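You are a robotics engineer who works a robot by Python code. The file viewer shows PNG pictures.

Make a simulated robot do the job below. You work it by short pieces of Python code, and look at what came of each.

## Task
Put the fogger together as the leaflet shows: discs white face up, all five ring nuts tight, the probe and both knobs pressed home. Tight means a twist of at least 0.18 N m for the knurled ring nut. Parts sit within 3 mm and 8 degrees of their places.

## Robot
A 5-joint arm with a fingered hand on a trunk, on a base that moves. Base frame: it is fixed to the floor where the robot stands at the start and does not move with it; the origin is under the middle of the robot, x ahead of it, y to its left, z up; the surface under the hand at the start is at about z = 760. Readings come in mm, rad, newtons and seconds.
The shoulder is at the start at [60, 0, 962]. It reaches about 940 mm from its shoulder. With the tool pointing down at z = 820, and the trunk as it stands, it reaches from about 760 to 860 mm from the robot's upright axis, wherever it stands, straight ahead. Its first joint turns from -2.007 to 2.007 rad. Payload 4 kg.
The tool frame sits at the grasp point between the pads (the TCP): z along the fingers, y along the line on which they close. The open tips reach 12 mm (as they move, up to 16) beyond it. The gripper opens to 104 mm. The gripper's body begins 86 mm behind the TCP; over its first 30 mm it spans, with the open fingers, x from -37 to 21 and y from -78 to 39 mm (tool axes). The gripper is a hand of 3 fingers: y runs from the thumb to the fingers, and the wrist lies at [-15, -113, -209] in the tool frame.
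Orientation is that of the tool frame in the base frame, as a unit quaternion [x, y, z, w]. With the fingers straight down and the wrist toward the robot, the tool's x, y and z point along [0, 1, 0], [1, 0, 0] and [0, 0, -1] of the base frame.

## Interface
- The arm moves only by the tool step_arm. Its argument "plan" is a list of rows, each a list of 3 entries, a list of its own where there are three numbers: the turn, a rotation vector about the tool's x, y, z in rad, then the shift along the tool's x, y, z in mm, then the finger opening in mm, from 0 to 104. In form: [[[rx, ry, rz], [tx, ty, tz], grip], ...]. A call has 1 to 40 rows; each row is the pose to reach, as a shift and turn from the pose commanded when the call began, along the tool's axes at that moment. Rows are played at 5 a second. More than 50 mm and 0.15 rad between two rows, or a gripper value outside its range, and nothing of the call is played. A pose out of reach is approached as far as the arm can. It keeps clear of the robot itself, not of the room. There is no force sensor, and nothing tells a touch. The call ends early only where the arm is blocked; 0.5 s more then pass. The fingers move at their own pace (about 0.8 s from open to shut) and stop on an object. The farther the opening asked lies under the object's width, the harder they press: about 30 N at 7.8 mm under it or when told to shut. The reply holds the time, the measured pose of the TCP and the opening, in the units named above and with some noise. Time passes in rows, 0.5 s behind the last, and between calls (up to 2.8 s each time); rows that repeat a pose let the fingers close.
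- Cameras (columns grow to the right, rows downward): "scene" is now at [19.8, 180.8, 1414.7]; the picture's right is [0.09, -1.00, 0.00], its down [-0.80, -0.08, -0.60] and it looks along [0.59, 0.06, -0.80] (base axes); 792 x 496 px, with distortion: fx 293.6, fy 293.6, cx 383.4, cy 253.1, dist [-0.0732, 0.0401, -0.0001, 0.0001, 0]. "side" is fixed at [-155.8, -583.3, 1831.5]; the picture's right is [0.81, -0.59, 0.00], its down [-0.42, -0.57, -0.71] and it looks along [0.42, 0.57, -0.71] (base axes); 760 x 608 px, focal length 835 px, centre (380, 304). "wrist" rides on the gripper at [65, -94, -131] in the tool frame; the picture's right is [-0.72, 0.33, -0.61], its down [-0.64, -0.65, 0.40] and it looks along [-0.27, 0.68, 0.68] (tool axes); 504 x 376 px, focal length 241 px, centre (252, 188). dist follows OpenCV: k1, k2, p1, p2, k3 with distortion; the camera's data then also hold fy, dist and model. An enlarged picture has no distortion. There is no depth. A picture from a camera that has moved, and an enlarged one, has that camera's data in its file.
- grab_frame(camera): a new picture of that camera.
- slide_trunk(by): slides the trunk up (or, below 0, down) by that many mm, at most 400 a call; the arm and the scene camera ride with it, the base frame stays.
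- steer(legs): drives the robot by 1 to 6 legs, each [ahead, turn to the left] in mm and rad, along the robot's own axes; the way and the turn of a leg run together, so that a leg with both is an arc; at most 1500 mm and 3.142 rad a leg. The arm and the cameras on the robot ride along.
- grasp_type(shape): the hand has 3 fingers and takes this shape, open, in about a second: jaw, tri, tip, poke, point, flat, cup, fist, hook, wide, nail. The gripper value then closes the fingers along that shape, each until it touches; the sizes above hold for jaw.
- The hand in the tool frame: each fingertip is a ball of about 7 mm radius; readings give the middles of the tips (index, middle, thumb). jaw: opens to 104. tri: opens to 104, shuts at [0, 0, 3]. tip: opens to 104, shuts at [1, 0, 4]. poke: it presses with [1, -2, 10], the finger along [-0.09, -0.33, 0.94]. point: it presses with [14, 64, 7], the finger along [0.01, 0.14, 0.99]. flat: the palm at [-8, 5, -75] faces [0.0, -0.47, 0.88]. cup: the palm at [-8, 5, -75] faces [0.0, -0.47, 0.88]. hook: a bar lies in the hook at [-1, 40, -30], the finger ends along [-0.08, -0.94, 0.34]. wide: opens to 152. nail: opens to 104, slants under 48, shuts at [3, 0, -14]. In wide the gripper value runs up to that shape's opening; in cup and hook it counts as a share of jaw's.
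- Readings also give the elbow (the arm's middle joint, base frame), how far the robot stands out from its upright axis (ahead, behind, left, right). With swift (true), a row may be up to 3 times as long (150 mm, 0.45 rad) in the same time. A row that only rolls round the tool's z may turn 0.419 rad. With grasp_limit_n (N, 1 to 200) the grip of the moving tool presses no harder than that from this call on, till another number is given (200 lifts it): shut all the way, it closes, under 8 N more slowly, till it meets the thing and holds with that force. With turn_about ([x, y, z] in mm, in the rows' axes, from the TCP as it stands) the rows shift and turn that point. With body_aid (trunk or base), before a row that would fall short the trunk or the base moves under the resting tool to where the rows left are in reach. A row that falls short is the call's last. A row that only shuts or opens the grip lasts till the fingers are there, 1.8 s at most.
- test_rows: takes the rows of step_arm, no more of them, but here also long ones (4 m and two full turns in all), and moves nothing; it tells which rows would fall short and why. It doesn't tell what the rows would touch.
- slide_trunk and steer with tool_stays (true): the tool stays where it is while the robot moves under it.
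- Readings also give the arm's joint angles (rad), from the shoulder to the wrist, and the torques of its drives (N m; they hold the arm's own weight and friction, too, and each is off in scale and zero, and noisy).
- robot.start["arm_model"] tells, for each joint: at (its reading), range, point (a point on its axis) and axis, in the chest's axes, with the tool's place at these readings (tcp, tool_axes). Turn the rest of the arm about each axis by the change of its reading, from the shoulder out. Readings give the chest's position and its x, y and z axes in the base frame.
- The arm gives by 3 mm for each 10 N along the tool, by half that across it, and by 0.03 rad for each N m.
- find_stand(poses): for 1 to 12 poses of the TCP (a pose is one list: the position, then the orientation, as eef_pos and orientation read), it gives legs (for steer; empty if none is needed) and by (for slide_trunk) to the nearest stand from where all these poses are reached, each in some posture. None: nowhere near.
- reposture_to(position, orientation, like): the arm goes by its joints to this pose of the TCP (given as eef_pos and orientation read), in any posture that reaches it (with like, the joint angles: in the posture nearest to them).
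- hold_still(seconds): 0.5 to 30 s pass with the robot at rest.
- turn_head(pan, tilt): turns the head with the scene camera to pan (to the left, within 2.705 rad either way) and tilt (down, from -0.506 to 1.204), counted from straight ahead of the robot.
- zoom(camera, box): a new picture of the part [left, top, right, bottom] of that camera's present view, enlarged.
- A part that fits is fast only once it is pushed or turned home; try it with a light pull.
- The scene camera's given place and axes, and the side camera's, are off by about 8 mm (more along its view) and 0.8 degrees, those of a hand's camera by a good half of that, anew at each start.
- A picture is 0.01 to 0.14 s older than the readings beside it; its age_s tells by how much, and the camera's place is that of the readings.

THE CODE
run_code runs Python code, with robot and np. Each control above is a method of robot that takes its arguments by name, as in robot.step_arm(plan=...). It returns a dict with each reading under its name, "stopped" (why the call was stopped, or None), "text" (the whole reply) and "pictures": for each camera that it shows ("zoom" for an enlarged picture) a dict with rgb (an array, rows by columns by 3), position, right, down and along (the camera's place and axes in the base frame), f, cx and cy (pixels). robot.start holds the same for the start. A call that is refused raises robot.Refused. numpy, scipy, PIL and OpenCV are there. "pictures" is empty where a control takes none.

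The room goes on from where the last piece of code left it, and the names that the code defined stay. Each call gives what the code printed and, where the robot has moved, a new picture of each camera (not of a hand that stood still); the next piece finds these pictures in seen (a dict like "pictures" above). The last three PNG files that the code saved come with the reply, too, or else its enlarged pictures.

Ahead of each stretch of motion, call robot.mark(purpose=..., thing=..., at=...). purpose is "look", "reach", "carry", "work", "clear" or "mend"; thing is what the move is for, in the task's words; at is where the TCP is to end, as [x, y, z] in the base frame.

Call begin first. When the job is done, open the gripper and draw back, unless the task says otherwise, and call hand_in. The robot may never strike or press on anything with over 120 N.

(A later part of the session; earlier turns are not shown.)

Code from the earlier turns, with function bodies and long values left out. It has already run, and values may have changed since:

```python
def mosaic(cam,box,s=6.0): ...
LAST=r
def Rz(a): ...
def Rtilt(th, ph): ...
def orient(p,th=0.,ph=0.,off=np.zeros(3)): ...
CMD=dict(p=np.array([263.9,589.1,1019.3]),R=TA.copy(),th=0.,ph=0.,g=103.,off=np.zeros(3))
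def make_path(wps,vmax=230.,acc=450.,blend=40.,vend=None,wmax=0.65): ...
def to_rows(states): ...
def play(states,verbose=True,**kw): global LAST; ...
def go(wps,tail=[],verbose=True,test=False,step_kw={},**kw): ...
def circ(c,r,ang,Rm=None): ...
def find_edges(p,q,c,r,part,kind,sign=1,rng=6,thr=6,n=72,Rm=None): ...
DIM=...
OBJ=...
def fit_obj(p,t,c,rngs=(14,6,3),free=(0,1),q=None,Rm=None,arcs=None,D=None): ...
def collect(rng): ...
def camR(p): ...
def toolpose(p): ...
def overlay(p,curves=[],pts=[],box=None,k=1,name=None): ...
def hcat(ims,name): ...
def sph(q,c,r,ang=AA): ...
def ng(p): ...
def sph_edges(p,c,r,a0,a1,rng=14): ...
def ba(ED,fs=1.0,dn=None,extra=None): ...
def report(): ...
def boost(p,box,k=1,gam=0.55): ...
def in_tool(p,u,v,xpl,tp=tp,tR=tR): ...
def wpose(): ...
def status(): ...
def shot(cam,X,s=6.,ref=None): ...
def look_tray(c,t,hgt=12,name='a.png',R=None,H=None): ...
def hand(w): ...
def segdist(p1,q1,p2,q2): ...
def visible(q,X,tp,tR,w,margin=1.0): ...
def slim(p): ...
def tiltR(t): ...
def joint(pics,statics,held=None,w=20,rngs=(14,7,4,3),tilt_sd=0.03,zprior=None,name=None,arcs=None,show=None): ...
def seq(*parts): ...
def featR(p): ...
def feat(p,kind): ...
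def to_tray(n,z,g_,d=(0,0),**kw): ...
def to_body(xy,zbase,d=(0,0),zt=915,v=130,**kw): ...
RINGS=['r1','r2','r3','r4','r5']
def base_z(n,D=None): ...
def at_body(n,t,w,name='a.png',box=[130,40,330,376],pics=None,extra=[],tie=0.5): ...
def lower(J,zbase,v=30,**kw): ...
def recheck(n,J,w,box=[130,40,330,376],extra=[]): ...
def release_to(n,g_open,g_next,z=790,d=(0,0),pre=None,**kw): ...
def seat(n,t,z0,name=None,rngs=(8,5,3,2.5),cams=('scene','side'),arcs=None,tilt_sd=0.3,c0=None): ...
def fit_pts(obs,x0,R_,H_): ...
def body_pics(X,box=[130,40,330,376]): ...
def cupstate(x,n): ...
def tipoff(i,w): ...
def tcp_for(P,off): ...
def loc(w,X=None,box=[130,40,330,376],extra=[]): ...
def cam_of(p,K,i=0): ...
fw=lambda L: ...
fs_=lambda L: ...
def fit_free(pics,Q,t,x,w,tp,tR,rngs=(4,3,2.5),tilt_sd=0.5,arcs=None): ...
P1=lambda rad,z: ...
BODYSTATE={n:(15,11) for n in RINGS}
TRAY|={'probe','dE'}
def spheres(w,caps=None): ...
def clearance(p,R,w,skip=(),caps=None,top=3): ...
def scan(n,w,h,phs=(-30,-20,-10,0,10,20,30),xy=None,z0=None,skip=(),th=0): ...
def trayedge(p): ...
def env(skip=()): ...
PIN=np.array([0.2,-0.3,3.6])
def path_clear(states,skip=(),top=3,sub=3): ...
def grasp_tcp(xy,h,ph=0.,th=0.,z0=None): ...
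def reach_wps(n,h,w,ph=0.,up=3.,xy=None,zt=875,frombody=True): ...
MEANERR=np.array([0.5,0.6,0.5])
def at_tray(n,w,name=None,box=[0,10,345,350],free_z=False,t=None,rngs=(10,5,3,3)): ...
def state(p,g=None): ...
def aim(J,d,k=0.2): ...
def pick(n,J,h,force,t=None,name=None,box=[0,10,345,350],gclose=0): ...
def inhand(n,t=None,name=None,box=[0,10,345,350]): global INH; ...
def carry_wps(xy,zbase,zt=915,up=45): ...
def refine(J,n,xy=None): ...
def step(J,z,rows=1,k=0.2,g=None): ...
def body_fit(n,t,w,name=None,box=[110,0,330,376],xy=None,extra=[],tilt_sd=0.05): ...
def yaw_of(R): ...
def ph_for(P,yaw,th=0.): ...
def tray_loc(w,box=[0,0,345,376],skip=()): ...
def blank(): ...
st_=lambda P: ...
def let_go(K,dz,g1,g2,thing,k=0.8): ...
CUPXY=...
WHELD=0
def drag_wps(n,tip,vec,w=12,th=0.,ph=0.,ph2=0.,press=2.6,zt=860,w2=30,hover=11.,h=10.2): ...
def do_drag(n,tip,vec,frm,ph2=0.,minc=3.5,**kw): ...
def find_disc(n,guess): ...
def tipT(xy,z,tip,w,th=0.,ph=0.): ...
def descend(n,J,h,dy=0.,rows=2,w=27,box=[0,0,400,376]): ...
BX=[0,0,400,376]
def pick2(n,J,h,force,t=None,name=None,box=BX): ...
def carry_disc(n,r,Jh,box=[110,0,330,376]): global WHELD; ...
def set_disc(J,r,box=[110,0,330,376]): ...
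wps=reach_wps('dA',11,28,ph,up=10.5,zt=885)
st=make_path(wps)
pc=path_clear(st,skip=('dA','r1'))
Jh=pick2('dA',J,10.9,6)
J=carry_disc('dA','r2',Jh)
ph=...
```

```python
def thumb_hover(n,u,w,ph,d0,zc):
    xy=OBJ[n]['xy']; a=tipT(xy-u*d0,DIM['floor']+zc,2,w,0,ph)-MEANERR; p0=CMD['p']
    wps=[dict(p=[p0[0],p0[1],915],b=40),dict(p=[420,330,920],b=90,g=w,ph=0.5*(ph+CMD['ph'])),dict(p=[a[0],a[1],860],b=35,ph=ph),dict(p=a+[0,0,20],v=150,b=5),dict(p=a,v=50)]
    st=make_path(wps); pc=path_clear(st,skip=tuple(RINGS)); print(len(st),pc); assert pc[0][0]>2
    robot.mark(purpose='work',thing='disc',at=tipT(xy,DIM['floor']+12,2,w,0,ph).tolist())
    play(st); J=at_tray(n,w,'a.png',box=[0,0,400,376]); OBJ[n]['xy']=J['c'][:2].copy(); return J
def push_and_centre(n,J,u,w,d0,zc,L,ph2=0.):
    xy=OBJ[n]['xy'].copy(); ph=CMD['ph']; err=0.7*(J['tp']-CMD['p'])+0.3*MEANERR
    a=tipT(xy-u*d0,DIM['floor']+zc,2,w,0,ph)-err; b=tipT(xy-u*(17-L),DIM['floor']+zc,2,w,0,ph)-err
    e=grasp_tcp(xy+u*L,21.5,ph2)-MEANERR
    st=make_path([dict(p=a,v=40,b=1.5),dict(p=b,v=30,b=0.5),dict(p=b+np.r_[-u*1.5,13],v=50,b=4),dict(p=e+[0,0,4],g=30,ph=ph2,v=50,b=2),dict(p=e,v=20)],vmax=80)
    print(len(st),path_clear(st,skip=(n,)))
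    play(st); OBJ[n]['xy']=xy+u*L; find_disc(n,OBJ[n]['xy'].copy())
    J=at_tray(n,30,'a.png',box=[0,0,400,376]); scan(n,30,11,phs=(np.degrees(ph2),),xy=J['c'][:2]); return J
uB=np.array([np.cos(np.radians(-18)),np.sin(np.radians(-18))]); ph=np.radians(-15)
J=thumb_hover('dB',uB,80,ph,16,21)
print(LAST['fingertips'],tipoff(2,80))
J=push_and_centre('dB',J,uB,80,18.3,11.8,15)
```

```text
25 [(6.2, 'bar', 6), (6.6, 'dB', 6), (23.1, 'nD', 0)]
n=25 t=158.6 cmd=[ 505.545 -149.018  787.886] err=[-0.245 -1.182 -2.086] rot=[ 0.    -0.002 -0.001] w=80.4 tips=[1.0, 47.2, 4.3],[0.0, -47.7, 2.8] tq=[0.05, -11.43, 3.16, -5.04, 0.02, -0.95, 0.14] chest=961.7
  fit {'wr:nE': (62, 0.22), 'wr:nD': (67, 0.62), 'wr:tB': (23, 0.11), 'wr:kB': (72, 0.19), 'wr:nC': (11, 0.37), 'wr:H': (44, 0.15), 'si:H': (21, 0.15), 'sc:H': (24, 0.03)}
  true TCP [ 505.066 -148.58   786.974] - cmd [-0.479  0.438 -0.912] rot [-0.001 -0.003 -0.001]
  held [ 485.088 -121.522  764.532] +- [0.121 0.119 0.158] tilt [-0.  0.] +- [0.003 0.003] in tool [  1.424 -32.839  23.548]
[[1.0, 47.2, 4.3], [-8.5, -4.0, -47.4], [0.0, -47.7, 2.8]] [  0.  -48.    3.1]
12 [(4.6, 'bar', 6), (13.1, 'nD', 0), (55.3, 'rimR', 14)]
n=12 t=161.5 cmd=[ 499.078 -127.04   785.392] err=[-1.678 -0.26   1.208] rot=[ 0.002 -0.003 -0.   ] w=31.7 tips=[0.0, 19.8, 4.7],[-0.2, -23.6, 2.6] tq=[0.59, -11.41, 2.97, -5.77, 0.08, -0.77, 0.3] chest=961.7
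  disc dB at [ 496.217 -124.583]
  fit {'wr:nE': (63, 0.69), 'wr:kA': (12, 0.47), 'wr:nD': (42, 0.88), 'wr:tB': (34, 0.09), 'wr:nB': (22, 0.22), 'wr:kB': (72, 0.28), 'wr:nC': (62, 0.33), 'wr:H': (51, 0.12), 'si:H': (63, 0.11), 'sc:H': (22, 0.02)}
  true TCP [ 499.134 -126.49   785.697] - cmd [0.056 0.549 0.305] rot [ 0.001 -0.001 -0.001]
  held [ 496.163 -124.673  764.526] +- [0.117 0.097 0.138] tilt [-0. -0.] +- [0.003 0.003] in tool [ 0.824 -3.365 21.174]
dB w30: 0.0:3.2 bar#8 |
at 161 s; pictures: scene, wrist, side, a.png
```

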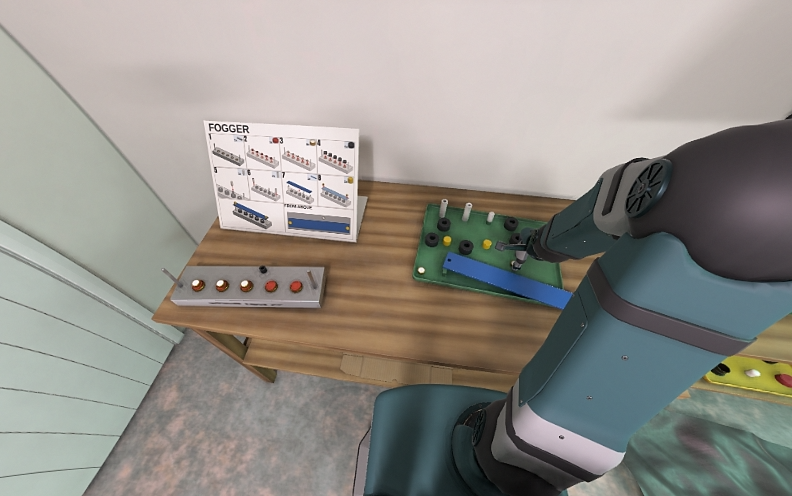

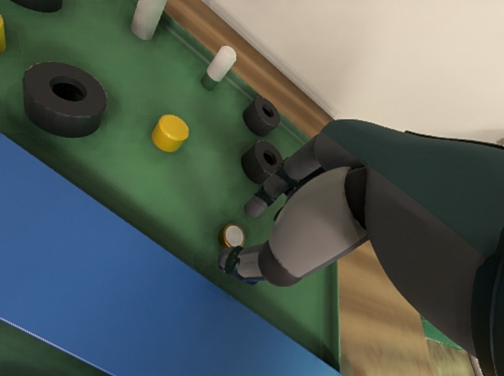

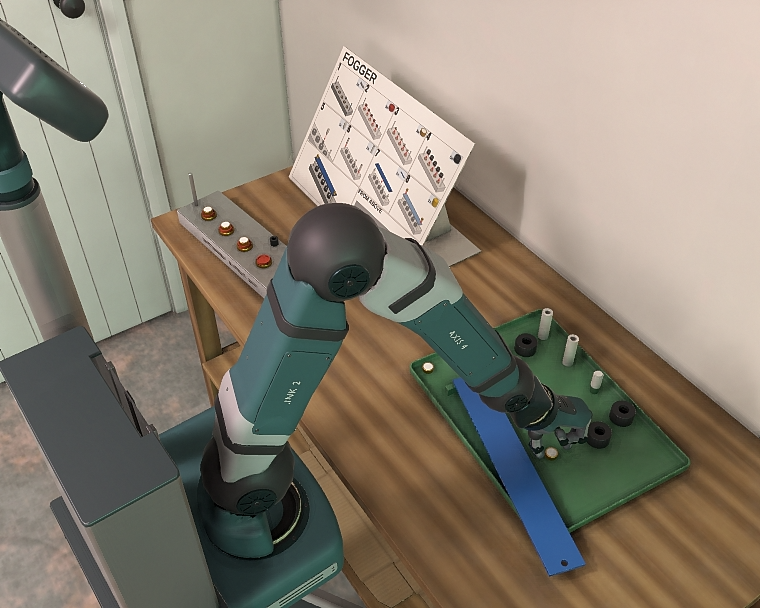

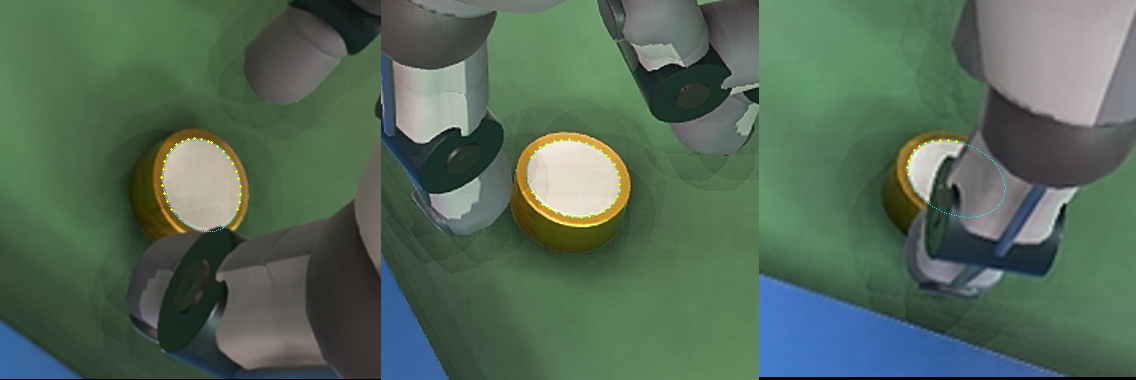

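```python
Jh=pick2('dB',J,10.9,6)
J=carry_disc('dB','r4',Jh)
set_disc(J,'r4')
uE=np.array([np.cos(np.radians(-25)),np.sin(np.radians(-25))])
J=thumb_hover('dE',uE,80,0.,14,21)
print(J['tp']+J['tR']@tipoff(2,80)-np.r_[J['c'][:2],DIM['floor']])
```

```text
n=3 t=162.9 cmd=[ 496.224 -125.517  774.938] err=[0.676 0.417 1.962] rot=[-0.003  0.     0.001] w=20.5 tips=[0.0, 17.6, 4.6],[-0.7, -17.1, 2.9] tq=[0.54, -9.64, 2.97, -2.65, 0.0, -0.01, 0.19] chest=961.8
  fit {'wr:nE': (62, 0.85), 'wr:kA': (16, 0.5), 'wr:nD': (44, 0.65), 'wr:tB': (27, 0.1), 'wr:nB': (11, 0.26), 'wr:kB': (72, 0.42), 'wr:nC': (53, 0.41), 'wr:H': (54, 0.35), 'si:H': (72, 0.2), 'sc:H': (15, 0.12)}
  true TCP [ 498.012 -124.223  776.681] - cmd [1.788 1.294 1.743] rot [-0.003  0.001 -0.001]
  held [ 497.588 -125.297  764.526] +- [0.176 0.142 0.188] tilt [0.002 0.004] +- [0.012 0.014] in tool [-1.164 -0.107 12.153]
  grip: lateral -1.36 h 12.15
Traceback (most recent call last):
  File "code70", line 3, in <module>
    J=carry_disc('dB','r4',Jh)
  File "code66", line 8, in carry_disc
    assert 10<LAST['width']<22 and abs(Jh['lat'])<1.6 and Jh['h']<12.0
           ^^^^^^^^^^^^^^^^^^^^^^^^^^^^^^^^^^^^^^^^^^^^^^^^^^^^^^^^^^^
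AssertionError
at 163 s; pictures: scene, wrist, side, 966_zoom.png, 968_zoom.png, 970_zoom.png
```

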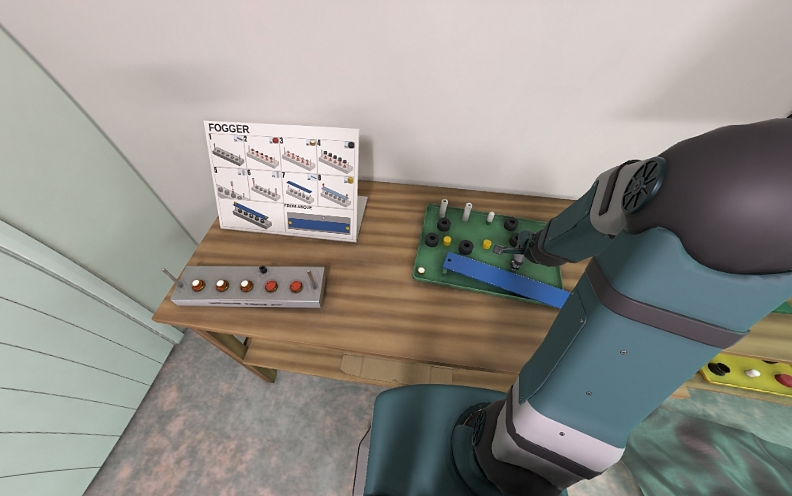

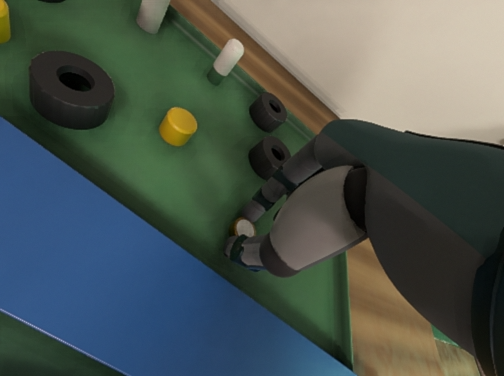

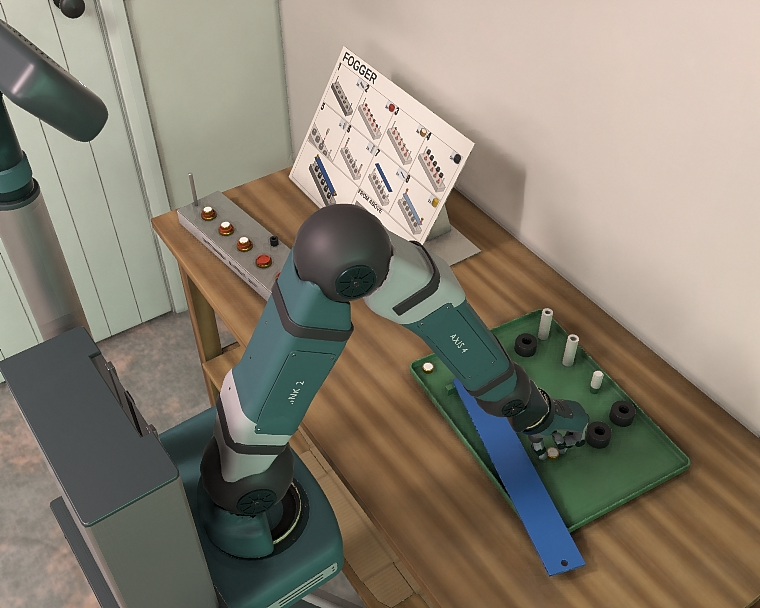

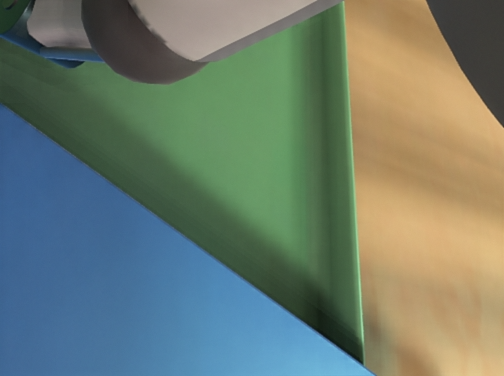

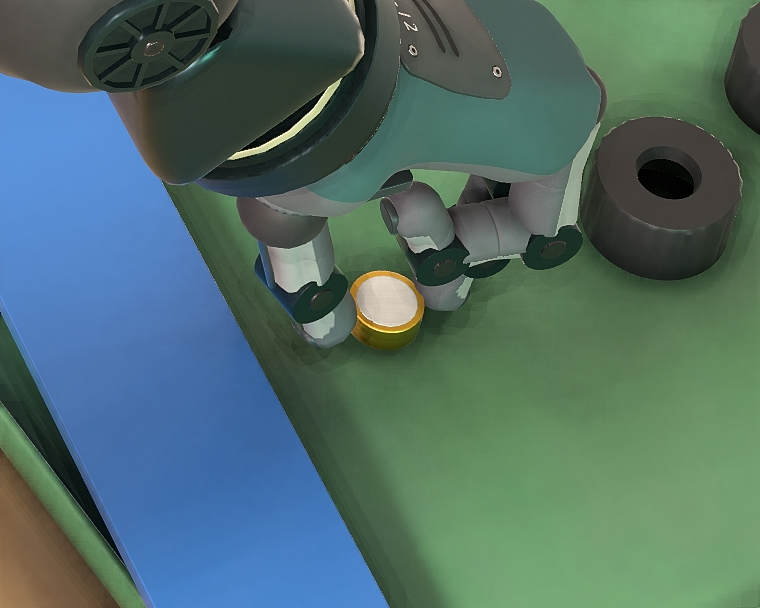

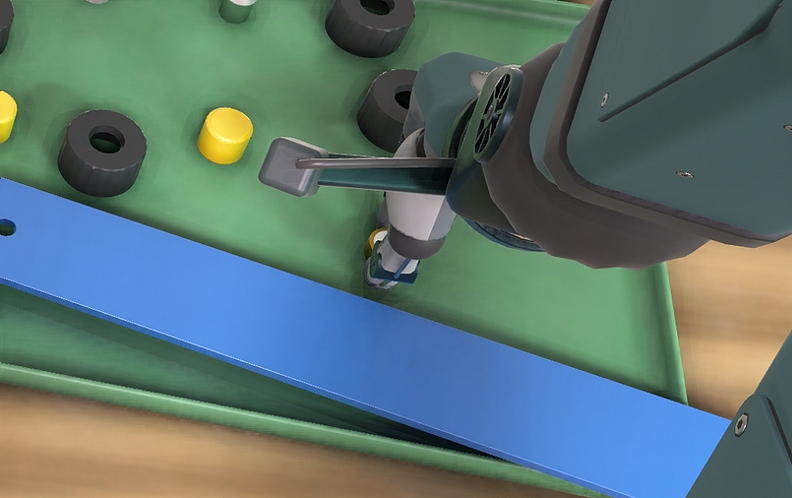

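```python
xh=np.cross([0,0,1],Jh['tR'][:,1]); p=CMD['p']+xh*Jh['lat']*0.8+[0,0,1.4]
OBJ['dB']['xy']=Jh['c'][:2].copy()
play(np.array([state(p,0),state(p,0)]))
Jh=inhand('dB',name='b.png',box=BX)
assert LAST['fingertips'][0][1]-LAST['fingertips'][2][1]<32
Jh['h']-=0.3
J=carry_disc('dB','r4',Jh)
set_disc(J,'r4')
uE=np.array([np.cos(np.radians(-25)),np.sin(np.radians(-25))])
J=thumb_hover('dE',uE,80,0.,14,21)
print(J['tp']+J['tR']@tipoff(2,80)-np.r_[J['c'][:2],DIM['floor']])
```

```text
n=2 t=164.0 cmd=[ 495.89  -126.549  776.338] err=[-1.39   0.849  0.262] rot=[ 0.  0. -0.] w=15.3 tips=[-0.1, 14.4, 3.4],[-0.9, -14.8, 2.9] tq=[0.58, -10.92, 3.14, -5.06, 0.02, -0.82, 0.12] chest=961.7
  fit {'wr:nE': (58, 0.31), 'wr:kA': (14, 0.23), 'wr:nD': (46, 0.74), 'wr:tB': (32, 0.25), 'wr:kB': (72, 0.34), 'wr:nC': (61, 0.34), 'wr:H': (40, 0.11), 'si:H': (54, 0.13), 'sc:H': (13, 0.11)}
  true TCP [ 495.432 -125.062  776.477] - cmd [-0.459  1.487  0.139] rot [-0.002 -0.001  0.   ]
  held [ 494.633 -125.942  764.724] +- [0.179 0.144 0.187] tilt [-0.005 -0.007] +- [0.013 0.016] in tool [-1.077 -0.505 11.753]
  grip: lateral -1.28 h 11.75
[(8.5, 'bar', 8), (24.4, 'r3', 1), (27.2, 'sock', 1)]
n=24 t=169.3 cmd=[348.832 486.944 823.253] err=[-0.432  1.856 -0.753] rot=[-0.001  0.002 -0.001] w=15.4 tips=[-0.1, 14.4, 3.4],[-0.6, -14.2, 2.0] tq=[-0.08, -14.5, 3.13, -7.08, 0.09, -0.95, 0.24] chest=961.7
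  fit {'wr:r1': (35, 0.09), 'wr:r2': (35, 0.09), 'wr:r3': (34, 0.13), 'wr:r4': (29, 0.1), 'wr:r5': (35, 0.21)}
  true TCP [349.744 489.588 823.481] - cmd [0.912 2.644 0.228] rot [-0.004  0.    -0.001]
  fit {'wr:r1': (35, 0.08), 'wr:r2': (35, 0.09), 'wr:r3': (34, 0.12), 'wr:r4': (29, 0.09), 'wr:r5': (35, 0.25), 'wr:H': (45, 0.12), 'sc:r1': (19, 0.07), 'sc:r2': (35, 0.04), 'sc:r4': (32, 0.05), 'sc:r5': (34, 0.05), 'sc:H': (6, 0.22)}
  true TCP [349.711 489.589 823.535] - cmd [0.879 2.645 0.282] rot [-0.004 -0.    -0.   ]
  held [350.159 488.709 812.179] +- [0.978 0.524 1.149] tilt [-0.001 -0.009] +- [0.029 0.018] in tool [-0.844 -0.548 11.354]
  base at [350.352 488.797 811.928] => shift [-0.378 -2.254] slip [ 0.117  0.134 -0.147] tilt [-0.066 -0.494]
n=1 t=169.9 cmd=[348.53  485.1   819.281] err=[0.17  2.7   0.419] rot=[-0.001  0.002  0.   ] w=15.4 tips=[-0.1, 14.4, 3.4],[-0.6, -14.2, 2.0] tq=[1.56, -15.37, 2.89, -6.45, 0.0, -0.98, 0.23] chest=961.7
  fit {'wr:r1': (35, 0.08), 'wr:r2': (35, 0.12), 'wr:r3': (34, 0.08), 'wr:r4': (26, 0.13), 'wr:r5': (34, 0.31)}
  true TCP [349.519 487.991 819.525] - cmd [0.989 2.892 0.244] rot [-0.003 -0.001 -0.001]
  fit {'wr:r1': (35, 0.08), 'wr:r2': (35, 0.12), 'wr:r3': (34, 0.08), 'wr:r4': (26, 0.12), 'wr:r5': (34, 0.31), 'wr:H': (44, 0.11), 'sc:r1': (16, 0.06), 'sc:r2': (35, 0.05), 'sc:r4': (27, 0.06), 'sc:r5': (34, 0.06), 'sc:H': (5, 0.29)}
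  true TCP [349.527 487.994 819.51 ] - cmd [0.997 2.895 0.229] rot [-0.003 -0.001 -0.001]
  held [349.978 487.117 808.155] +- [1.106 0.575 1.296] tilt [-0.    -0.009] +- [0.029 0.019] in tool [-0.839 -0.538 11.354]
  base at [350.169 487.204 807.906] => shift [-0.195 -0.661] slip [ 0.123  0.142 -0.149] tilt [-0.02 -0.53]
n=1 t=170.3 cmd=[348.385 484.668 819.348] err=[-1.785  1.232  0.652] rot=[-0.003  0.003 -0.   ] w=15.4 tips=[-0.1, 14.4, 3.4],[-0.6, -14.2, 2.0] tq=[0.43, -15.34, 2.97, -6.74, -0.02, -0.84, 0.22] chest=961.7
  fit {'wr:r1': (35, 0.12), 'wr:r2': (35, 0.12), 'wr:r3': (34, 0.14), 'wr:r4': (24, 0.1), 'wr:r5': (35, 0.24)}
  true TCP [348.765 486.779 819.794] - cmd [0.38  2.11  0.446] rot [-0.004 -0.001 -0.002]
  fit {'wr:r1': (35, 0.1), 'wr:r2': (35, 0.12), 'wr:r3': (34, 0.12), 'wr:r4': (24, 0.12), 'wr:r5': (35, 0.25), 'wr:H': (45, 0.13), 'sc:r1': (15, 0.15), 'sc:r2': (35, 0.08), 'sc:r4': (24, 0.11), 'sc:r5': (34, 0.1), 'sc:H': (5, 0.33)}
  true TCP [348.748 486.785 819.82 ] - cmd [0.363 2.117 0.472] rot [-0.004 -0.001 -0.002]
  held [349.27  485.94  808.389] +- [1.117 0.581 1.306] tilt [-0.    -0.011] +- [0.03  0.019] in tool [-0.879 -0.486 11.43 ]
  base at [349.414 486.007 808.201] => shift [0.56  0.537] slip [ 0.111  0.151 -0.135] tilt [-0.023 -0.607]
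n=1 t=170.6 cmd=[348.931 485.357 819.144] err=[-2.031  2.143  0.556] rot=[-0.001  0.002 -0.   ] w=15.4 tips=[-0.1, 14.4, 3.4],[-0.6, -14.2, 2.0] tq=[0.58, -14.32, 2.96, -6.5, 0.02, -0.8, 0.16] chest=961.7
  fit {'wr:r1': (35, 0.07), 'wr:r2': (35, 0.13), 'wr:r3': (34, 0.07), 'wr:r4': (25, 0.14), 'wr:r5': (35, 0.25)}
  true TCP [349.252 486.997 819.921] - cmd [0.321 1.64  0.777] rot [-0.004 -0.002 -0.001]
  fit {'wr:r1': (35, 0.07), 'wr:r2': (35, 0.13), 'wr:r3': (34, 0.09), 'wr:r4': (25, 0.13), 'wr:r5': (35, 0.28), 'wr:H': (43, 0.1), 'sc:r1': (15, 0.09), 'sc:r2': (35, 0.05), 'sc:r4': (25, 0.08), 'sc:r5': (34, 0.08), 'sc:H': (5, 0.17)}
  true TCP [349.256 486.98  819.918] - cmd [0.325 1.624 0.774] rot [-0.004 -0.002 -0.001]
  held [349.889 486.195 808.366] +- [1.041 0.547 1.215] tilt [ 0.    -0.012] +- [0.03  0.019] in tool [-0.932 -0.377 11.552]
  base at [349.953 486.224 808.283] => shift [0.021 0.319] slip [ 0.106  0.186 -0.117] tilt [ 0.012 -0.693]
  fit {'wr:r1': (35, 0.06), 'wr:r2': (35, 0.12), 'wr:r3': (34, 0.07), 'wr:r4': (22, 0.12), 'wr:r5': (35, 0.28), 'wr:H': (64, 0.1), 'sc:r1': (13, 0.07), 'sc:r2': (35, 0.06), 'sc:r4': (16, 0.05), 'sc:r5': (34, 0.08), 'sc:H': (11, 0.1)}
  true TCP [349.496 487.036 819.898] - cmd [0.565 1.679 0.754] rot [-0.004 -0.002 -0.001]
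  held [350.116 486.556 805.894] +- [0.675 0.343 0.768] tilt [ 0.004 -0.015] +- [0.021 0.017] in tool [-0.752 -0.133 14.004]
  seated [0.142 0.013] 805.8942615156329 [ 0.238 -0.859]
17 [(5.8, 'dE', 6), (6.0, 'rimF', 6), (9.7, 'rimL', 6)]
n=17 t=175.7 cmd=[485.011 142.326 787.992] err=[ 2.389 -0.226 -1.192] rot=[ 0.003 -0.002 -0.002] w=82.9 tips=[-0.1, 46.7, 4.0],[0.8, -48.4, 2.8] tq=[0.96, -11.6, 2.94, -5.83, 0.04, -0.87, 0.15] chest=961.7
  fit {'wr:kB': (39, 0.16), 'wr:nC': (20, 1.6), 'si:H': (56, 0.08), 'sc:H': (22, 0.05)}
  true TCP [487.043 143.665 787.615] - cmd [ 2.032  1.339 -0.377] rot [ 0.    -0.002 -0.006]
  held [452.072 123.452 764.393] +- [0.172 0.183 0.191] tilt [ 0. -0.] +- [0.003 0.003] in tool [ -9.088 -39.339  23.252]
[-10.944   6.216  20.133]
at 176 s; pictures: scene, wrist, side, b.png, a.png
```

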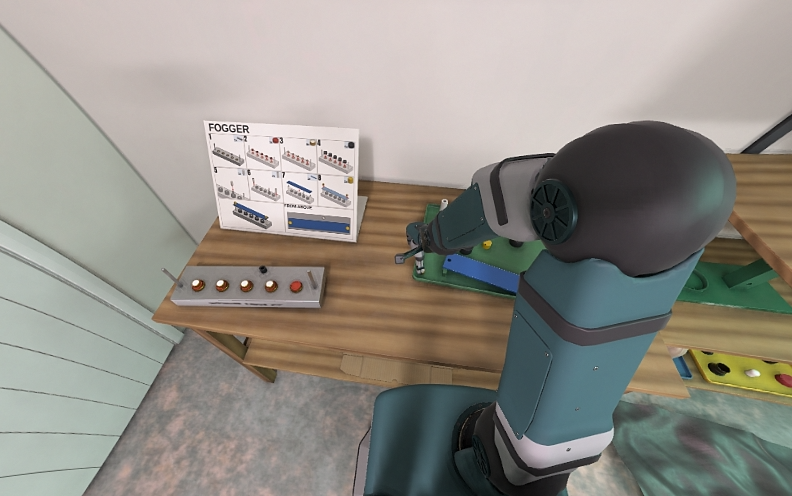

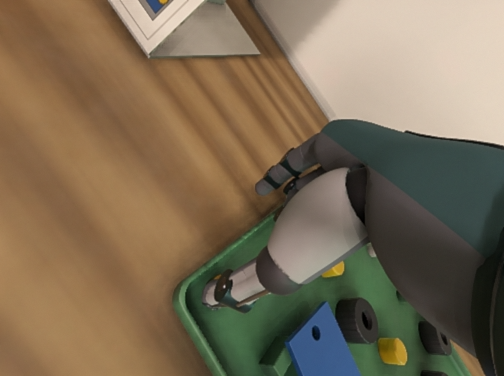

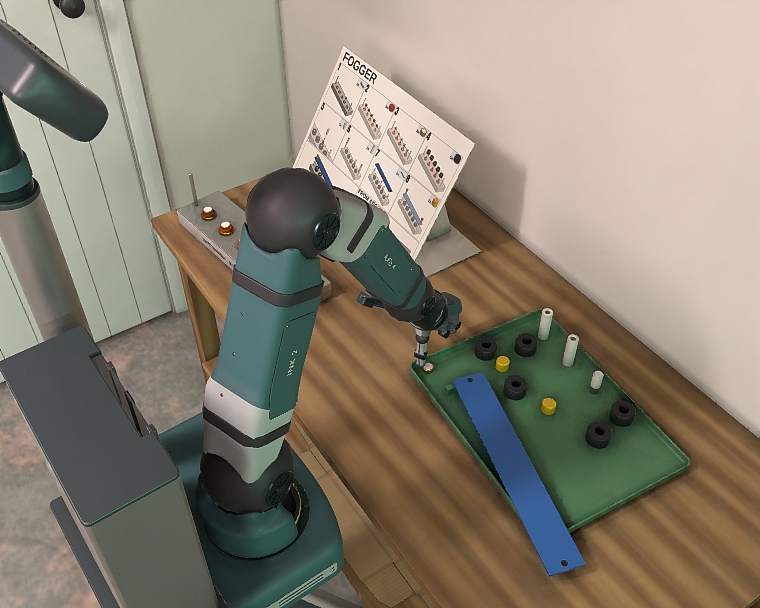

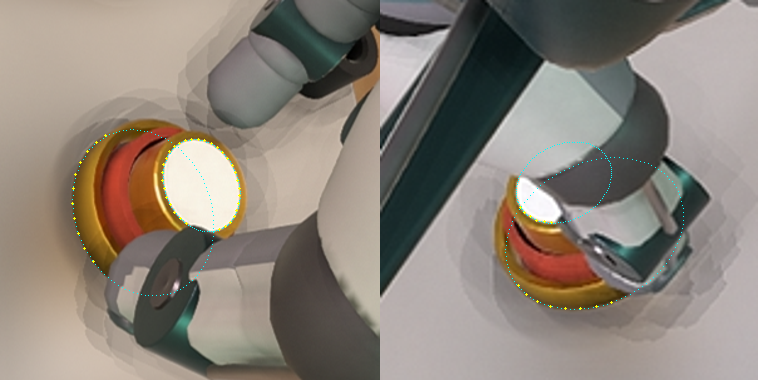

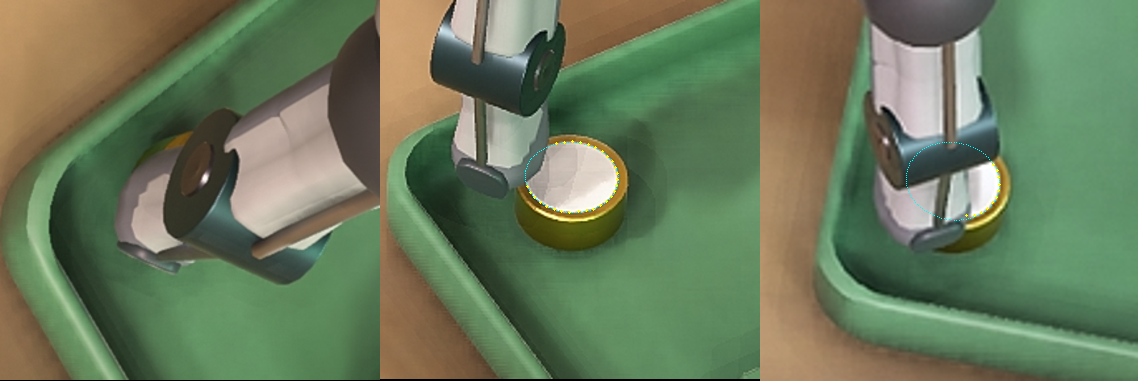

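```python
J=at_tray('dE',80,None,box=[290,230,504,376])
print(J['tp']+J['tR']@tipoff(2,80)-np.r_[J['c'][:2],DIM['floor']])
BX2=[0,0,504,376]
xy=OBJ['dE']['xy'].copy(); err=0.7*(J['tp']-CMD['p'])+0.3*MEANERR; u=uE
a=tipT(xy-u*15.5,DIM['floor']+11.8,2,80)-err; b=tipT(xy+u*4,DIM['floor']+11.5,2,80)-err
e=grasp_tcp(xy+u*17.5,21.5,0.)-MEANERR
st=make_path([dict(p=a+[0,0,5],v=40,b=1.5),dict(p=a,v=30,b=1.5),dict(p=b,v=30,b=0.5),dict(p=b+np.r_[-u*1.5,13],v=50,b=4),dict(p=e+[0,0,4],g=30,v=50,b=2),dict(p=e,v=20)],vmax=80)
print(len(st),path_clear(st,skip=('dE',)))
play(st); OBJ['dE']['xy']=xy+u*17.5; find_disc('dE',OBJ['dE']['xy'].copy())
J=at_tray('dE',30,'a.png',box=BX2); scan('dE',30,11,phs=(0,),xy=J['c'][:2])
```

```text
fit {'wr:nE': (44, 0.16), 'wr:nD': (14, 0.96), 'wr:kB': (72, 0.64), 'wr:nC': (21, 1.78), 'si:H': (56, 0.07), 'sc:H': (22, 0.06)}
  true TCP [487.557 143.548 787.288] - cmd [ 2.546  1.222 -0.704] rot [-0.    -0.003 -0.003]
  held [452.083 123.473 764.395] +- [0.172 0.182 0.191] tilt [ 0. -0.] +- [0.003 0.003] in tool [ -8.893 -39.773  22.902]
[-10.472   6.188  19.776]
11 [(0.6, 'rimF', 6), (4.5, 'rimL', 0), (24.2, 'nA', 14)]
n=11 t=178.4 cmd=[467.772 115.334 785.392] err=[0.228 0.866 0.608] rot=[ 0.001  0.002 -0.001] w=32.4 tips=[0.2, 21.5, 5.2],[-0.1, -25.1, 3.4] tq=[0.37, -10.02, 3.23, -5.2, 0.02, -0.89, 0.19] chest=961.7
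  disc dE at [468.379 114.253]
  fit {'wr:nE': (11, 0.22), 'wr:nD': (67, 1.21), 'wr:kB': (28, 0.38), 'wr:H': (51, 0.19), 'si:H': (58, 0.05), 'sc:H': (7, 0.11)}
  true TCP [468.832 116.752 786.819] - cmd [1.06  1.418 1.427] rot [ 0.     0.    -0.002]
  held [468.369 114.231 764.436] +- [0.176 0.17  0.185] tilt [-0. -0.] +- [0.003 0.003] in tool [-2.337 -1.048 22.384]
dE w30: 0:6.9 rimL#1 |
at 178 s; pictures: scene, wrist, side, a.png
```

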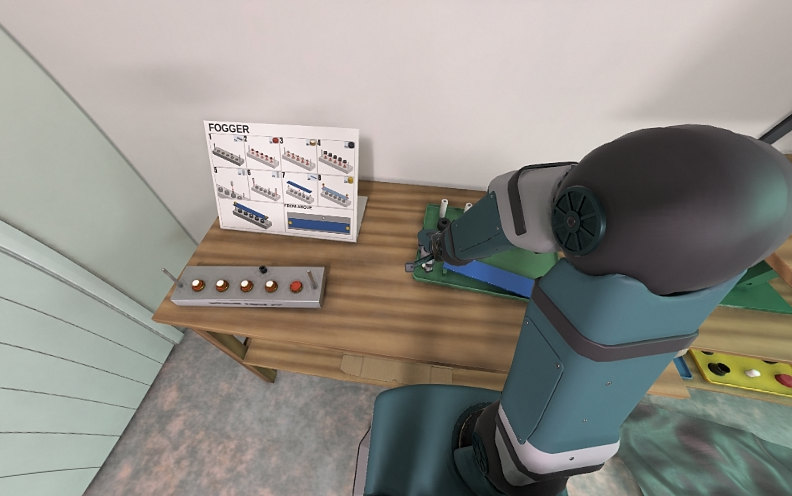

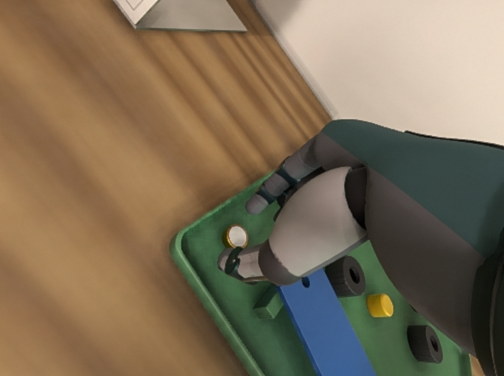

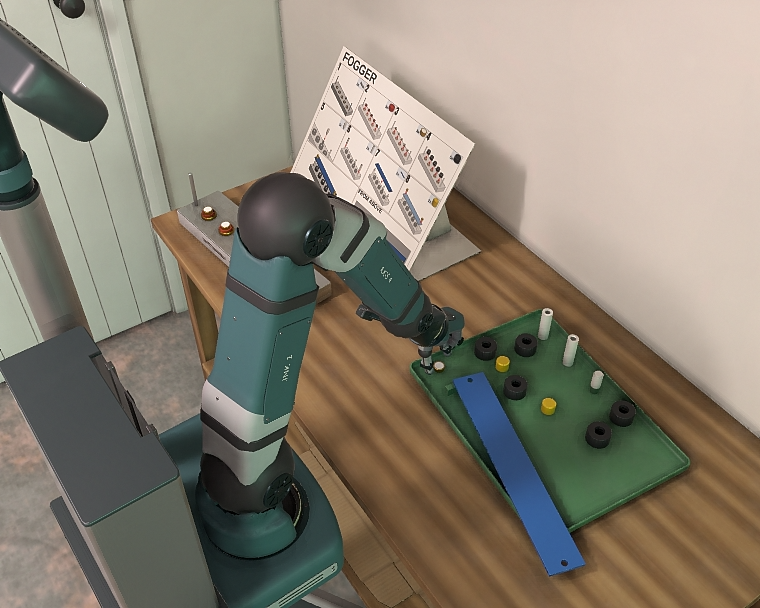

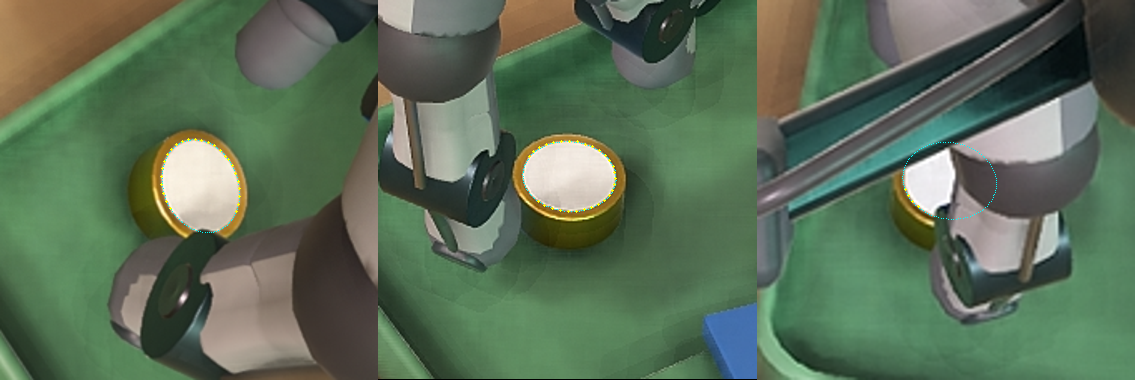

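```python
BX3=[150,150,504,376]
Jh=pick2('dE',J,11.5,6,box=BX3,name='b.png')
assert LAST['fingertips'][0][1]-LAST['fingertips'][2][1]<33
Jh['h']-=0.3
J=carry_disc('dE','r5',Jh,box=[60,0,300,300])
set_disc(J,'r5',box=[60,0,300,300])
```

```text
n=3 t=180.6 cmd=[467.79  112.896 774.696] err=[2.21  0.004 1.304] rot=[-0.     0.003  0.001] w=14.4 tips=[0.0, 12.7, 3.5],[-0.3, -14.1, 2.9] tq=[0.72, -9.33, 3.36, -3.27, -0.05, -0.45, 0.19] chest=961.7
  fit {'wr:nD': (38, 0.28), 'wr:kB': (22, 0.27), 'wr:H': (40, 0.11), 'si:H': (35, 0.12)}
  true TCP [469.386 113.82  776.584] - cmd [1.597 0.924 1.887] rot [-0.003  0.001 -0.001]
  held [469.025 114.282 764.791] +- [0.469 0.4   0.649] tilt [ 0.002 -0.026] +- [0.016 0.018] in tool [ 0.527 -0.279 11.792]
  grip: lateral 0.33 h 11.79
[(9.8, 'rimL', 1), (12.9, 'R', 10), (13.3, 'rimF', 6)]
n=17 t=184.5 cmd=[355.696 424.054 823.292] err=[-2.196  0.746  1.608] rot=[ 0.     0.    -0.001] w=13.2 tips=[-0.3, 14.1, 3.5],[-0.3, -14.1, 2.9] tq=[1.43, -13.34, 1.92, -5.86, -0.01, -0.95, 0.15] chest=961.7
  fit {'wr:r1': (35, 0.12), 'wr:r2': (34, 0.11), 'wr:r3': (35, 0.09), 'wr:r4': (35, 0.1), 'wr:r5': (29, 0.1)}
  true TCP [355.005 425.438 824.205] - cmd [-0.691  1.385  0.913] rot [-0.001 -0.001 -0.003]
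  fit {'wr:r1': (35, 0.1), 'wr:r2': (34, 0.12), 'wr:r3': (35, 0.09), 'wr:r4': (35, 0.11), 'wr:r5': (29, 0.11), 'wr:H': (46, 0.12), 'sc:r2': (12, 0.14), 'sc:r3': (35, 0.07), 'sc:r5': (27, 0.09), 'sc:H': (7, 0.15)}
  true TCP [354.999 425.439 824.225] - cmd [-0.697  1.385  0.932] rot [-0.001 -0.001 -0.003]
  held [354.465 425.738 812.157] +- [1.099 0.501 1.277] tilt [ 0.02  -0.038] +- [0.029 0.021] in tool [ 0.617 -0.083 12.067]
  base at [354.328 425.686 812.333] => shift [ 1.279 -0.942] slip [0.168 0.073 0.099] tilt [ 1.17 -2.2 ]
n=1 t=185.0 cmd=[356.736 423.268 819.046] err=[-3.236  0.632 -0.146] rot=[ 0.     0.    -0.004] w=13.2 tips=[-0.3, 14.1, 3.5],[0.2, -15.0, 2.6] tq=[1.05, -13.26, 2.94, -6.2, 0.11, -1.01, 0.19] chest=961.7
  fit {'wr:r1': (35, 0.08), 'wr:r2': (35, 0.19), 'wr:r3': (35, 0.07), 'wr:r4': (35, 0.13), 'wr:r5': (26, 0.06)}
  true TCP [356.348 424.089 819.934] - cmd [-0.388  0.821  0.888] rot [-0.    -0.002 -0.004]
  fit {'wr:r1': (35, 0.08), 'wr:r2': (35, 0.16), 'wr:r3': (35, 0.06), 'wr:r4': (35, 0.13), 'wr:r5': (26, 0.06), 'wr:H': (40, 0.09), 'sc:r3': (35, 0.08), 'sc:r4': (7, 0.1), 'sc:r5': (20, 0.07), 'sc:H': (6, 0.14)}
  true TCP [356.388 424.125 819.876] - cmd [-0.347  0.857  0.83 ] rot [-0.    -0.002 -0.004]
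  held [356.381 424.982 807.186] +- [1.183 0.539 1.367] tilt [ 0.018 -0.037] +- [0.03  0.021] in tool [ 0.545  0.681 12.689]
  base at [355.806 424.761 807.924] => shift [-0.199 -0.018] slip [0.347 0.441 0.158] tilt [ 1.01 -2.14]
  fit {'wr:r1': (35, 0.11), 'wr:r2': (35, 0.19), 'wr:r3': (35, 0.12), 'wr:r4': (35, 0.1), 'wr:r5': (24, 0.08), 'wr:H': (72, 0.08), 'sc:r3': (35, 0.06), 'sc:r4': (8, 0.18), 'sc:r5': (17, 0.05), 'sc:H': (11, 0.09)}
  true TCP [356.276 423.69  819.908] - cmd [-0.459  0.422  0.862] rot [-0.    -0.002 -0.003]
  held [355.705 424.234 806.245] +- [0.783 0.369 0.92 ] tilt [-0.001 -0.012] +- [0.018 0.017] in tool [ 0.815  0.097 13.662]
  seated [ 0.098 -0.509] 806.2446409680102 [-0.072 -0.665]
at 187 s; pictures: scene, wrist, side, a.png, b.png
```

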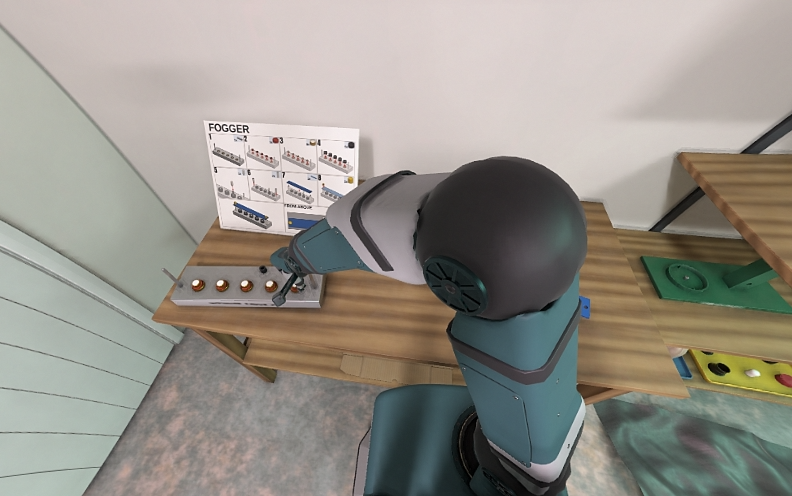

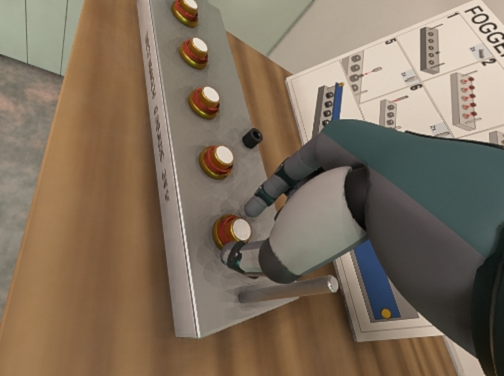

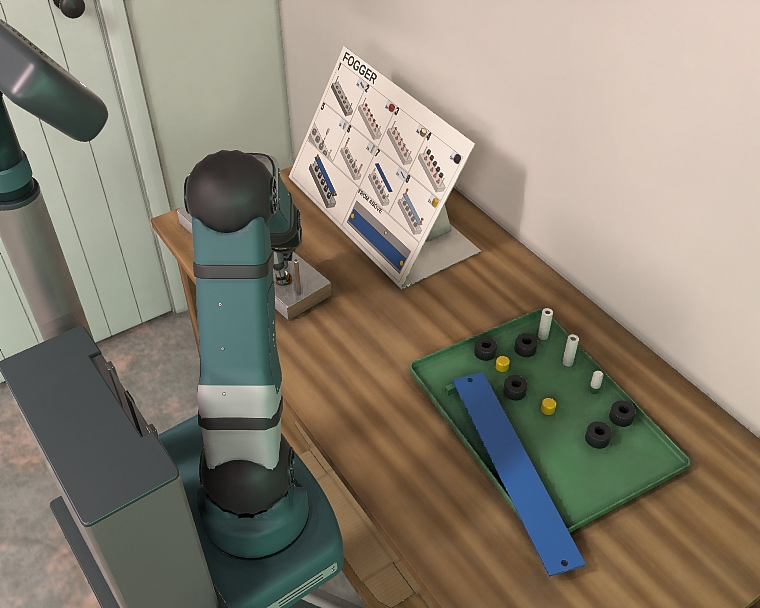

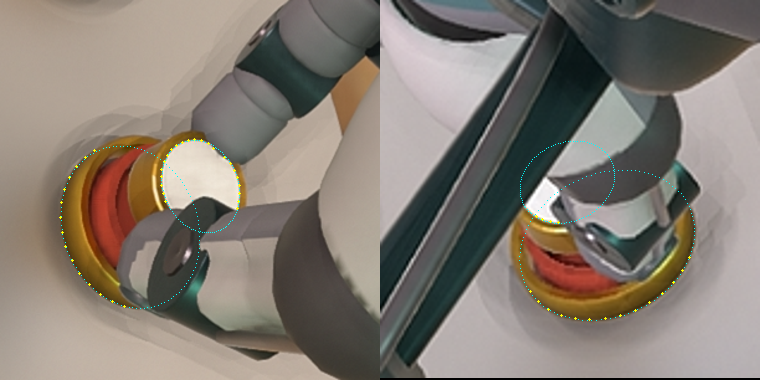

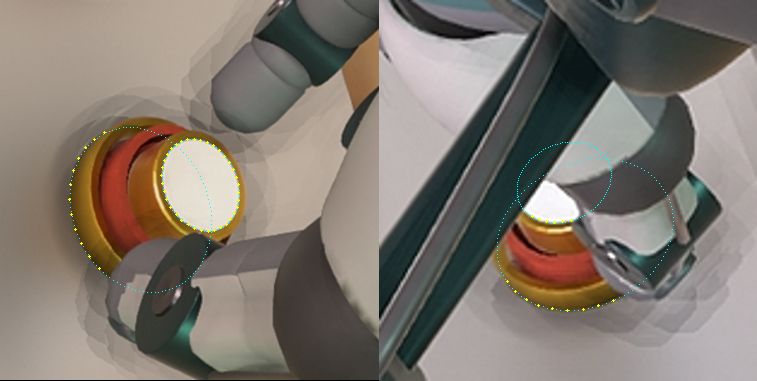

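```python
blank()
sav=dict(BODYSTATE)
for n in RINGS: BODYSTATE[n]=(19,21)
def stroke_clear(n,ph,th,w,zc):
    P=np.r_[OBJ[n]['xy'],zc]; R=orient(P,th,ph,PIN); p=P-R@PIN
    c=clearance(p,R,w,skip=(n,))[0]
    S=spheres(w); Pw=p+S[:,:3]@R.T; k=~np.isin(S[:,4],(0,6))
    dr=np.linalg.norm(Pw[:,:2]-P[:2],axis=1)-19; dz=Pw[:,2]-(zc+9); own=(np.hypot(np.maximum(dr,0),np.maximum(dz,0))-S[:,3])[k].min()
    on=(np.abs(Pw[:,0]-355)<55)&(Pw[:,1]>355); fl=np.where(on,Pw[:,2]-DIM['top'],Pw[:,2]-761)-S[:,3]
    return c,round(own,1),round(fl.min(),1),np.degrees(yaw_of(R))
for n in RINGS:
    for thd in (0,8):
        print(n,'th',thd,end=': ')
        for phd in (-40,-30,-20,-10,0,10,20,30,40,50):
            c,own,fl,y=stroke_clear(n,np.radians(phd),np.radians(thd),47,809.5); print(f'{phd}({y:.0f}):{c[0]:.0f}{c[1]}#{c[2]}'+(f' own{own}' if own<3 else '')+(f' fl{fl}' if fl<1.5 else ''),end=' | ')
        print()
BODYSTATE.update(sav)
for n in ['nA','nB','nC','nD','nE']: scan(n,47,17,skip=dict(nB=('nA',),nE=('nD',)).get(n,()))
```

```text
r1 th 0: -40(24):10r2#12 | -30(31):16r2#7 | -20(41):14r2#7 | -10(53):11r2#7 | 0(67):3L#3 | 10(81):-10L#4 | 20(93):-1L#3 | 30(103):-0r2#6 | 40(110):-2r2#7 | 50(115):-6r2#7 | 
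r1 th 8: -40(20):9r2#12 fl0.9 | -30(26):18r2#12 fl0.8 | -20(36):19r2#7 fl0.7 | -10(50):16r2#7 fl0.6 | 0(67):4L#4 fl0.6 | 10(84):-12L#4 fl0.6 | 20(98):-3L#15 fl0.5 | 30(108):3r2#6 fl0.5 | 40(115):3r2#7 fl0.5 | 50(120):-1r2#7 fl0.5 | 
r2 th 0: -40(22):9r3#12 | -30(29):17r3#12 | -20(38):15r3#7 | -10(50):12r3#7 | 0(64):8r1#1 | 10(78):2r1#1 | 20(90):2r3#6 | 30(100):0r3#6 | 40(108):-2r3#7 | 50(113):-6r3#7 | 
r2 th 8: -40(17):8r3#12 fl0.9 | -30(23):16r3#12 fl0.8 | -20(33):20r3#7 fl0.7 | -10(47):17r1#1 fl0.6 | 0(64):5r1#1 fl0.6 | 10(81):-1r1#1 fl0.6 | 20(95):0r1#1 fl0.5 | 30(106):3r3#6 fl0.5 | 40(113):3r3#6 fl0.5 | 50(117):-0r3#7 fl0.5 | 
r3 th 0: -40(18):7sock#14 | -30(26):13sock#14 | -20(35):17r4#7 | -10(47):14r4#7 | 0(61):9r2#1 | 10(75):3r2#1 | 20(88):2r2#1 | 30(98):1r4#6 | 40(105):-1r4#7 | 50(111):-5r4#7 | 
r3 th 8: -40(14):2sock#14 fl0.9 | -30(20):8sock#14 fl0.8 | -20(30):17sock#14 fl0.7 | -10(44):19r4#7 fl0.6 | 0(61):6r2#1 fl0.6 | 10(78):-1r2#1 fl0.6 | 20(93):-1r2#2 fl0.5 | 30(103):3r2#1 fl0.5 | 40(110):2r4#6 fl0.5 | 50(115):-0r4#7 fl0.5 | 
r4 th 0: -40(15):1R#17 | -30(22):12R#18 | -20(32):10sock#0 | -10(44):10sock#0 | 0(58):10r3#1 | 10(72):3r3#1 | 20(84):1r3#1 | 30(94):1r5#6 | 40(102):-0r5#6 | 50(107):-4r5#7 | 
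r4 th 8: -40(10):2R#17 fl0.9 | -30(17):15r5#12 fl0.8 | -20(27):10sock#1 fl0.7 | -10(41):8sock#2 fl0.6 | 0(58):8r3#1 fl0.6 | 10(75):-0r3#1 fl0.6 | 20(89):-1r3#2 fl0.5 | 30(100):2r3#1 fl0.5 | 40(107):2r5#6 fl0.5 | 50(112):0r5#7 fl0.5 | 
r5 th 0: -40(10):-4R#11 | -30(18):2R#11 | -20(27):9R#10 | -10(39):9R#10 | 0(54):11R#10 | 10(68):4r4#1 | 20(80):1r4#1 | 30(90):2R#7 | 40(98):-0R#7 | 50(104):-2R#7 | 
r5 th 8: -40(6):-4R#11 fl0.9 | -30(12):4R#11 fl0.8 | -20(22):6R#10 fl0.7 | -10(36):9R#10 fl0.6 | 0(54):11r4#1 fl0.6 | 10(71):0r4#1 fl0.6 | 20(85):-2r4#2 fl0.5 | 30(96):1r4#1 fl0.5 | 40(103):-1R#7 fl0.5 | 50(108):-2R#7 fl0.5 | 
nA w47: -30:9.6 kA#14 | -20:11.2 nB#1 | -10:14.5 nB#1 | 0:14.0 rimL#0 | 10:7.0 rimL#0 | 20:1.8 rimL#0 | 30:-1.2 rimL#0 | 
nB w47: -30:9.9 kA#7 | -20:5.4 tA#1 | -10:-6.2 tA#3 | 0:-12.8 tA#4 | 10:-4.0 tA#14 | 20:3.8 tA#14 | 30:8.6 kA#7 | 
nC w47: -30:-0.9 bar#6 | -20:-0.7 bar#6 | -10:-0.5 bar#6 | 0:0.9 bar#6 | 10:3.3 bar#6 | 20:5.2 bar#7 | 30:3.8 bar#7 | 
nD w47: -30:26.7 nE#0 | -20:21.6 nE#0 | -10:14.4 nE#1 | 0:7.2 nE#1 | 10:3.9 nE#0 | 20:4.5 nE#0 | 30:7.0 nE#0 | 
nE w47: -30:-0.7 rimB#0 | -20:-3.4 rimB#0 | -10:-4.7 rimB#0 | 0:-4.8 rimB#0 | 10:-4.9 rimB#0 | 20:-5.0 rimB#0 | 30:-4.0 rimB#0 |
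at 187 s; pictures: a.png
```

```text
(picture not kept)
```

```python
ph=np.radians(-4); wps=reach_wps('nD',15.6,48,ph,up=3); st=make_path(wps); pc=path_clear(st,skip=('nD','r5')); print(len(st),pc)
assert pc[0][0]>4.5
robot.mark(purpose='reach',thing='ring nut',at=grasp_tcp(OBJ['nD']['xy'],15.6,ph).tolist())
play(st); J=at_tray('nD',48,'a.png')
ims=[]
for n in RINGS: x,im=seat(n,'disc',805.9,tilt_sd=0.2); ims.append(im[0].resize((200,200)))
hcat(ims,'b.png')
```

```text
22 [(10.8, 'nE', 1), (11.7, 'R', 10), (25.8, 'r4', 1)]
n=22 t=191.3 cmd=[ 576.833 -145.432  782.469] err=[ 0.067  2.232 -1.769] rot=[ 0.003 -0.001 -0.001] w=47.7 tips=[-0.3, 31.2, 4.3],[0.6, -31.2, 2.3] tq=[0.37, -15.06, 3.03, -6.02, 0.02, -0.91, 0.21] chest=961.7
  fit {'wr:nE': (55, 0.81), 'wr:tB': (35, 0.12), 'wr:kB': (68, 0.22), 'wr:H': (42, 0.78), 'si:H': (40, 0.14), 'sc:H': (20, 0.32)}
  true TCP [ 577.928 -143.398  782.647] - cmd [1.095 2.034 0.178] rot [ 0.001 -0.    -0.003]
  held [ 577.12  -144.255  764.311] +- [0.152 0.118 0.159] tilt [-0. -0.] +- [0.003 0.003] in tool [-2.373 -0.401 18.215]
  r1 disc: off [-0.296 -0.05 ] base z 805.99 tilt [-0.255  0.62 ] deg, res 0.10
  r2 disc: off [-0.264 -0.733] base z 806.16 tilt [-0.24   0.365] deg, res 0.13
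  r3 disc: off [-0.379 -0.213] base z 806.09 tilt [-0.014  0.67 ] deg, res 0.10
  r4 disc: off [-0.481 -0.448] base z 806.08 tilt [-0.167  0.403] deg, res 0.14
  r5 disc: off [-0.241 -0.941] base z 806.18 tilt [-0.095  0.453] deg, res 0.13
at 191 s; pictures: scene, wrist, side, a.png, b.png
```

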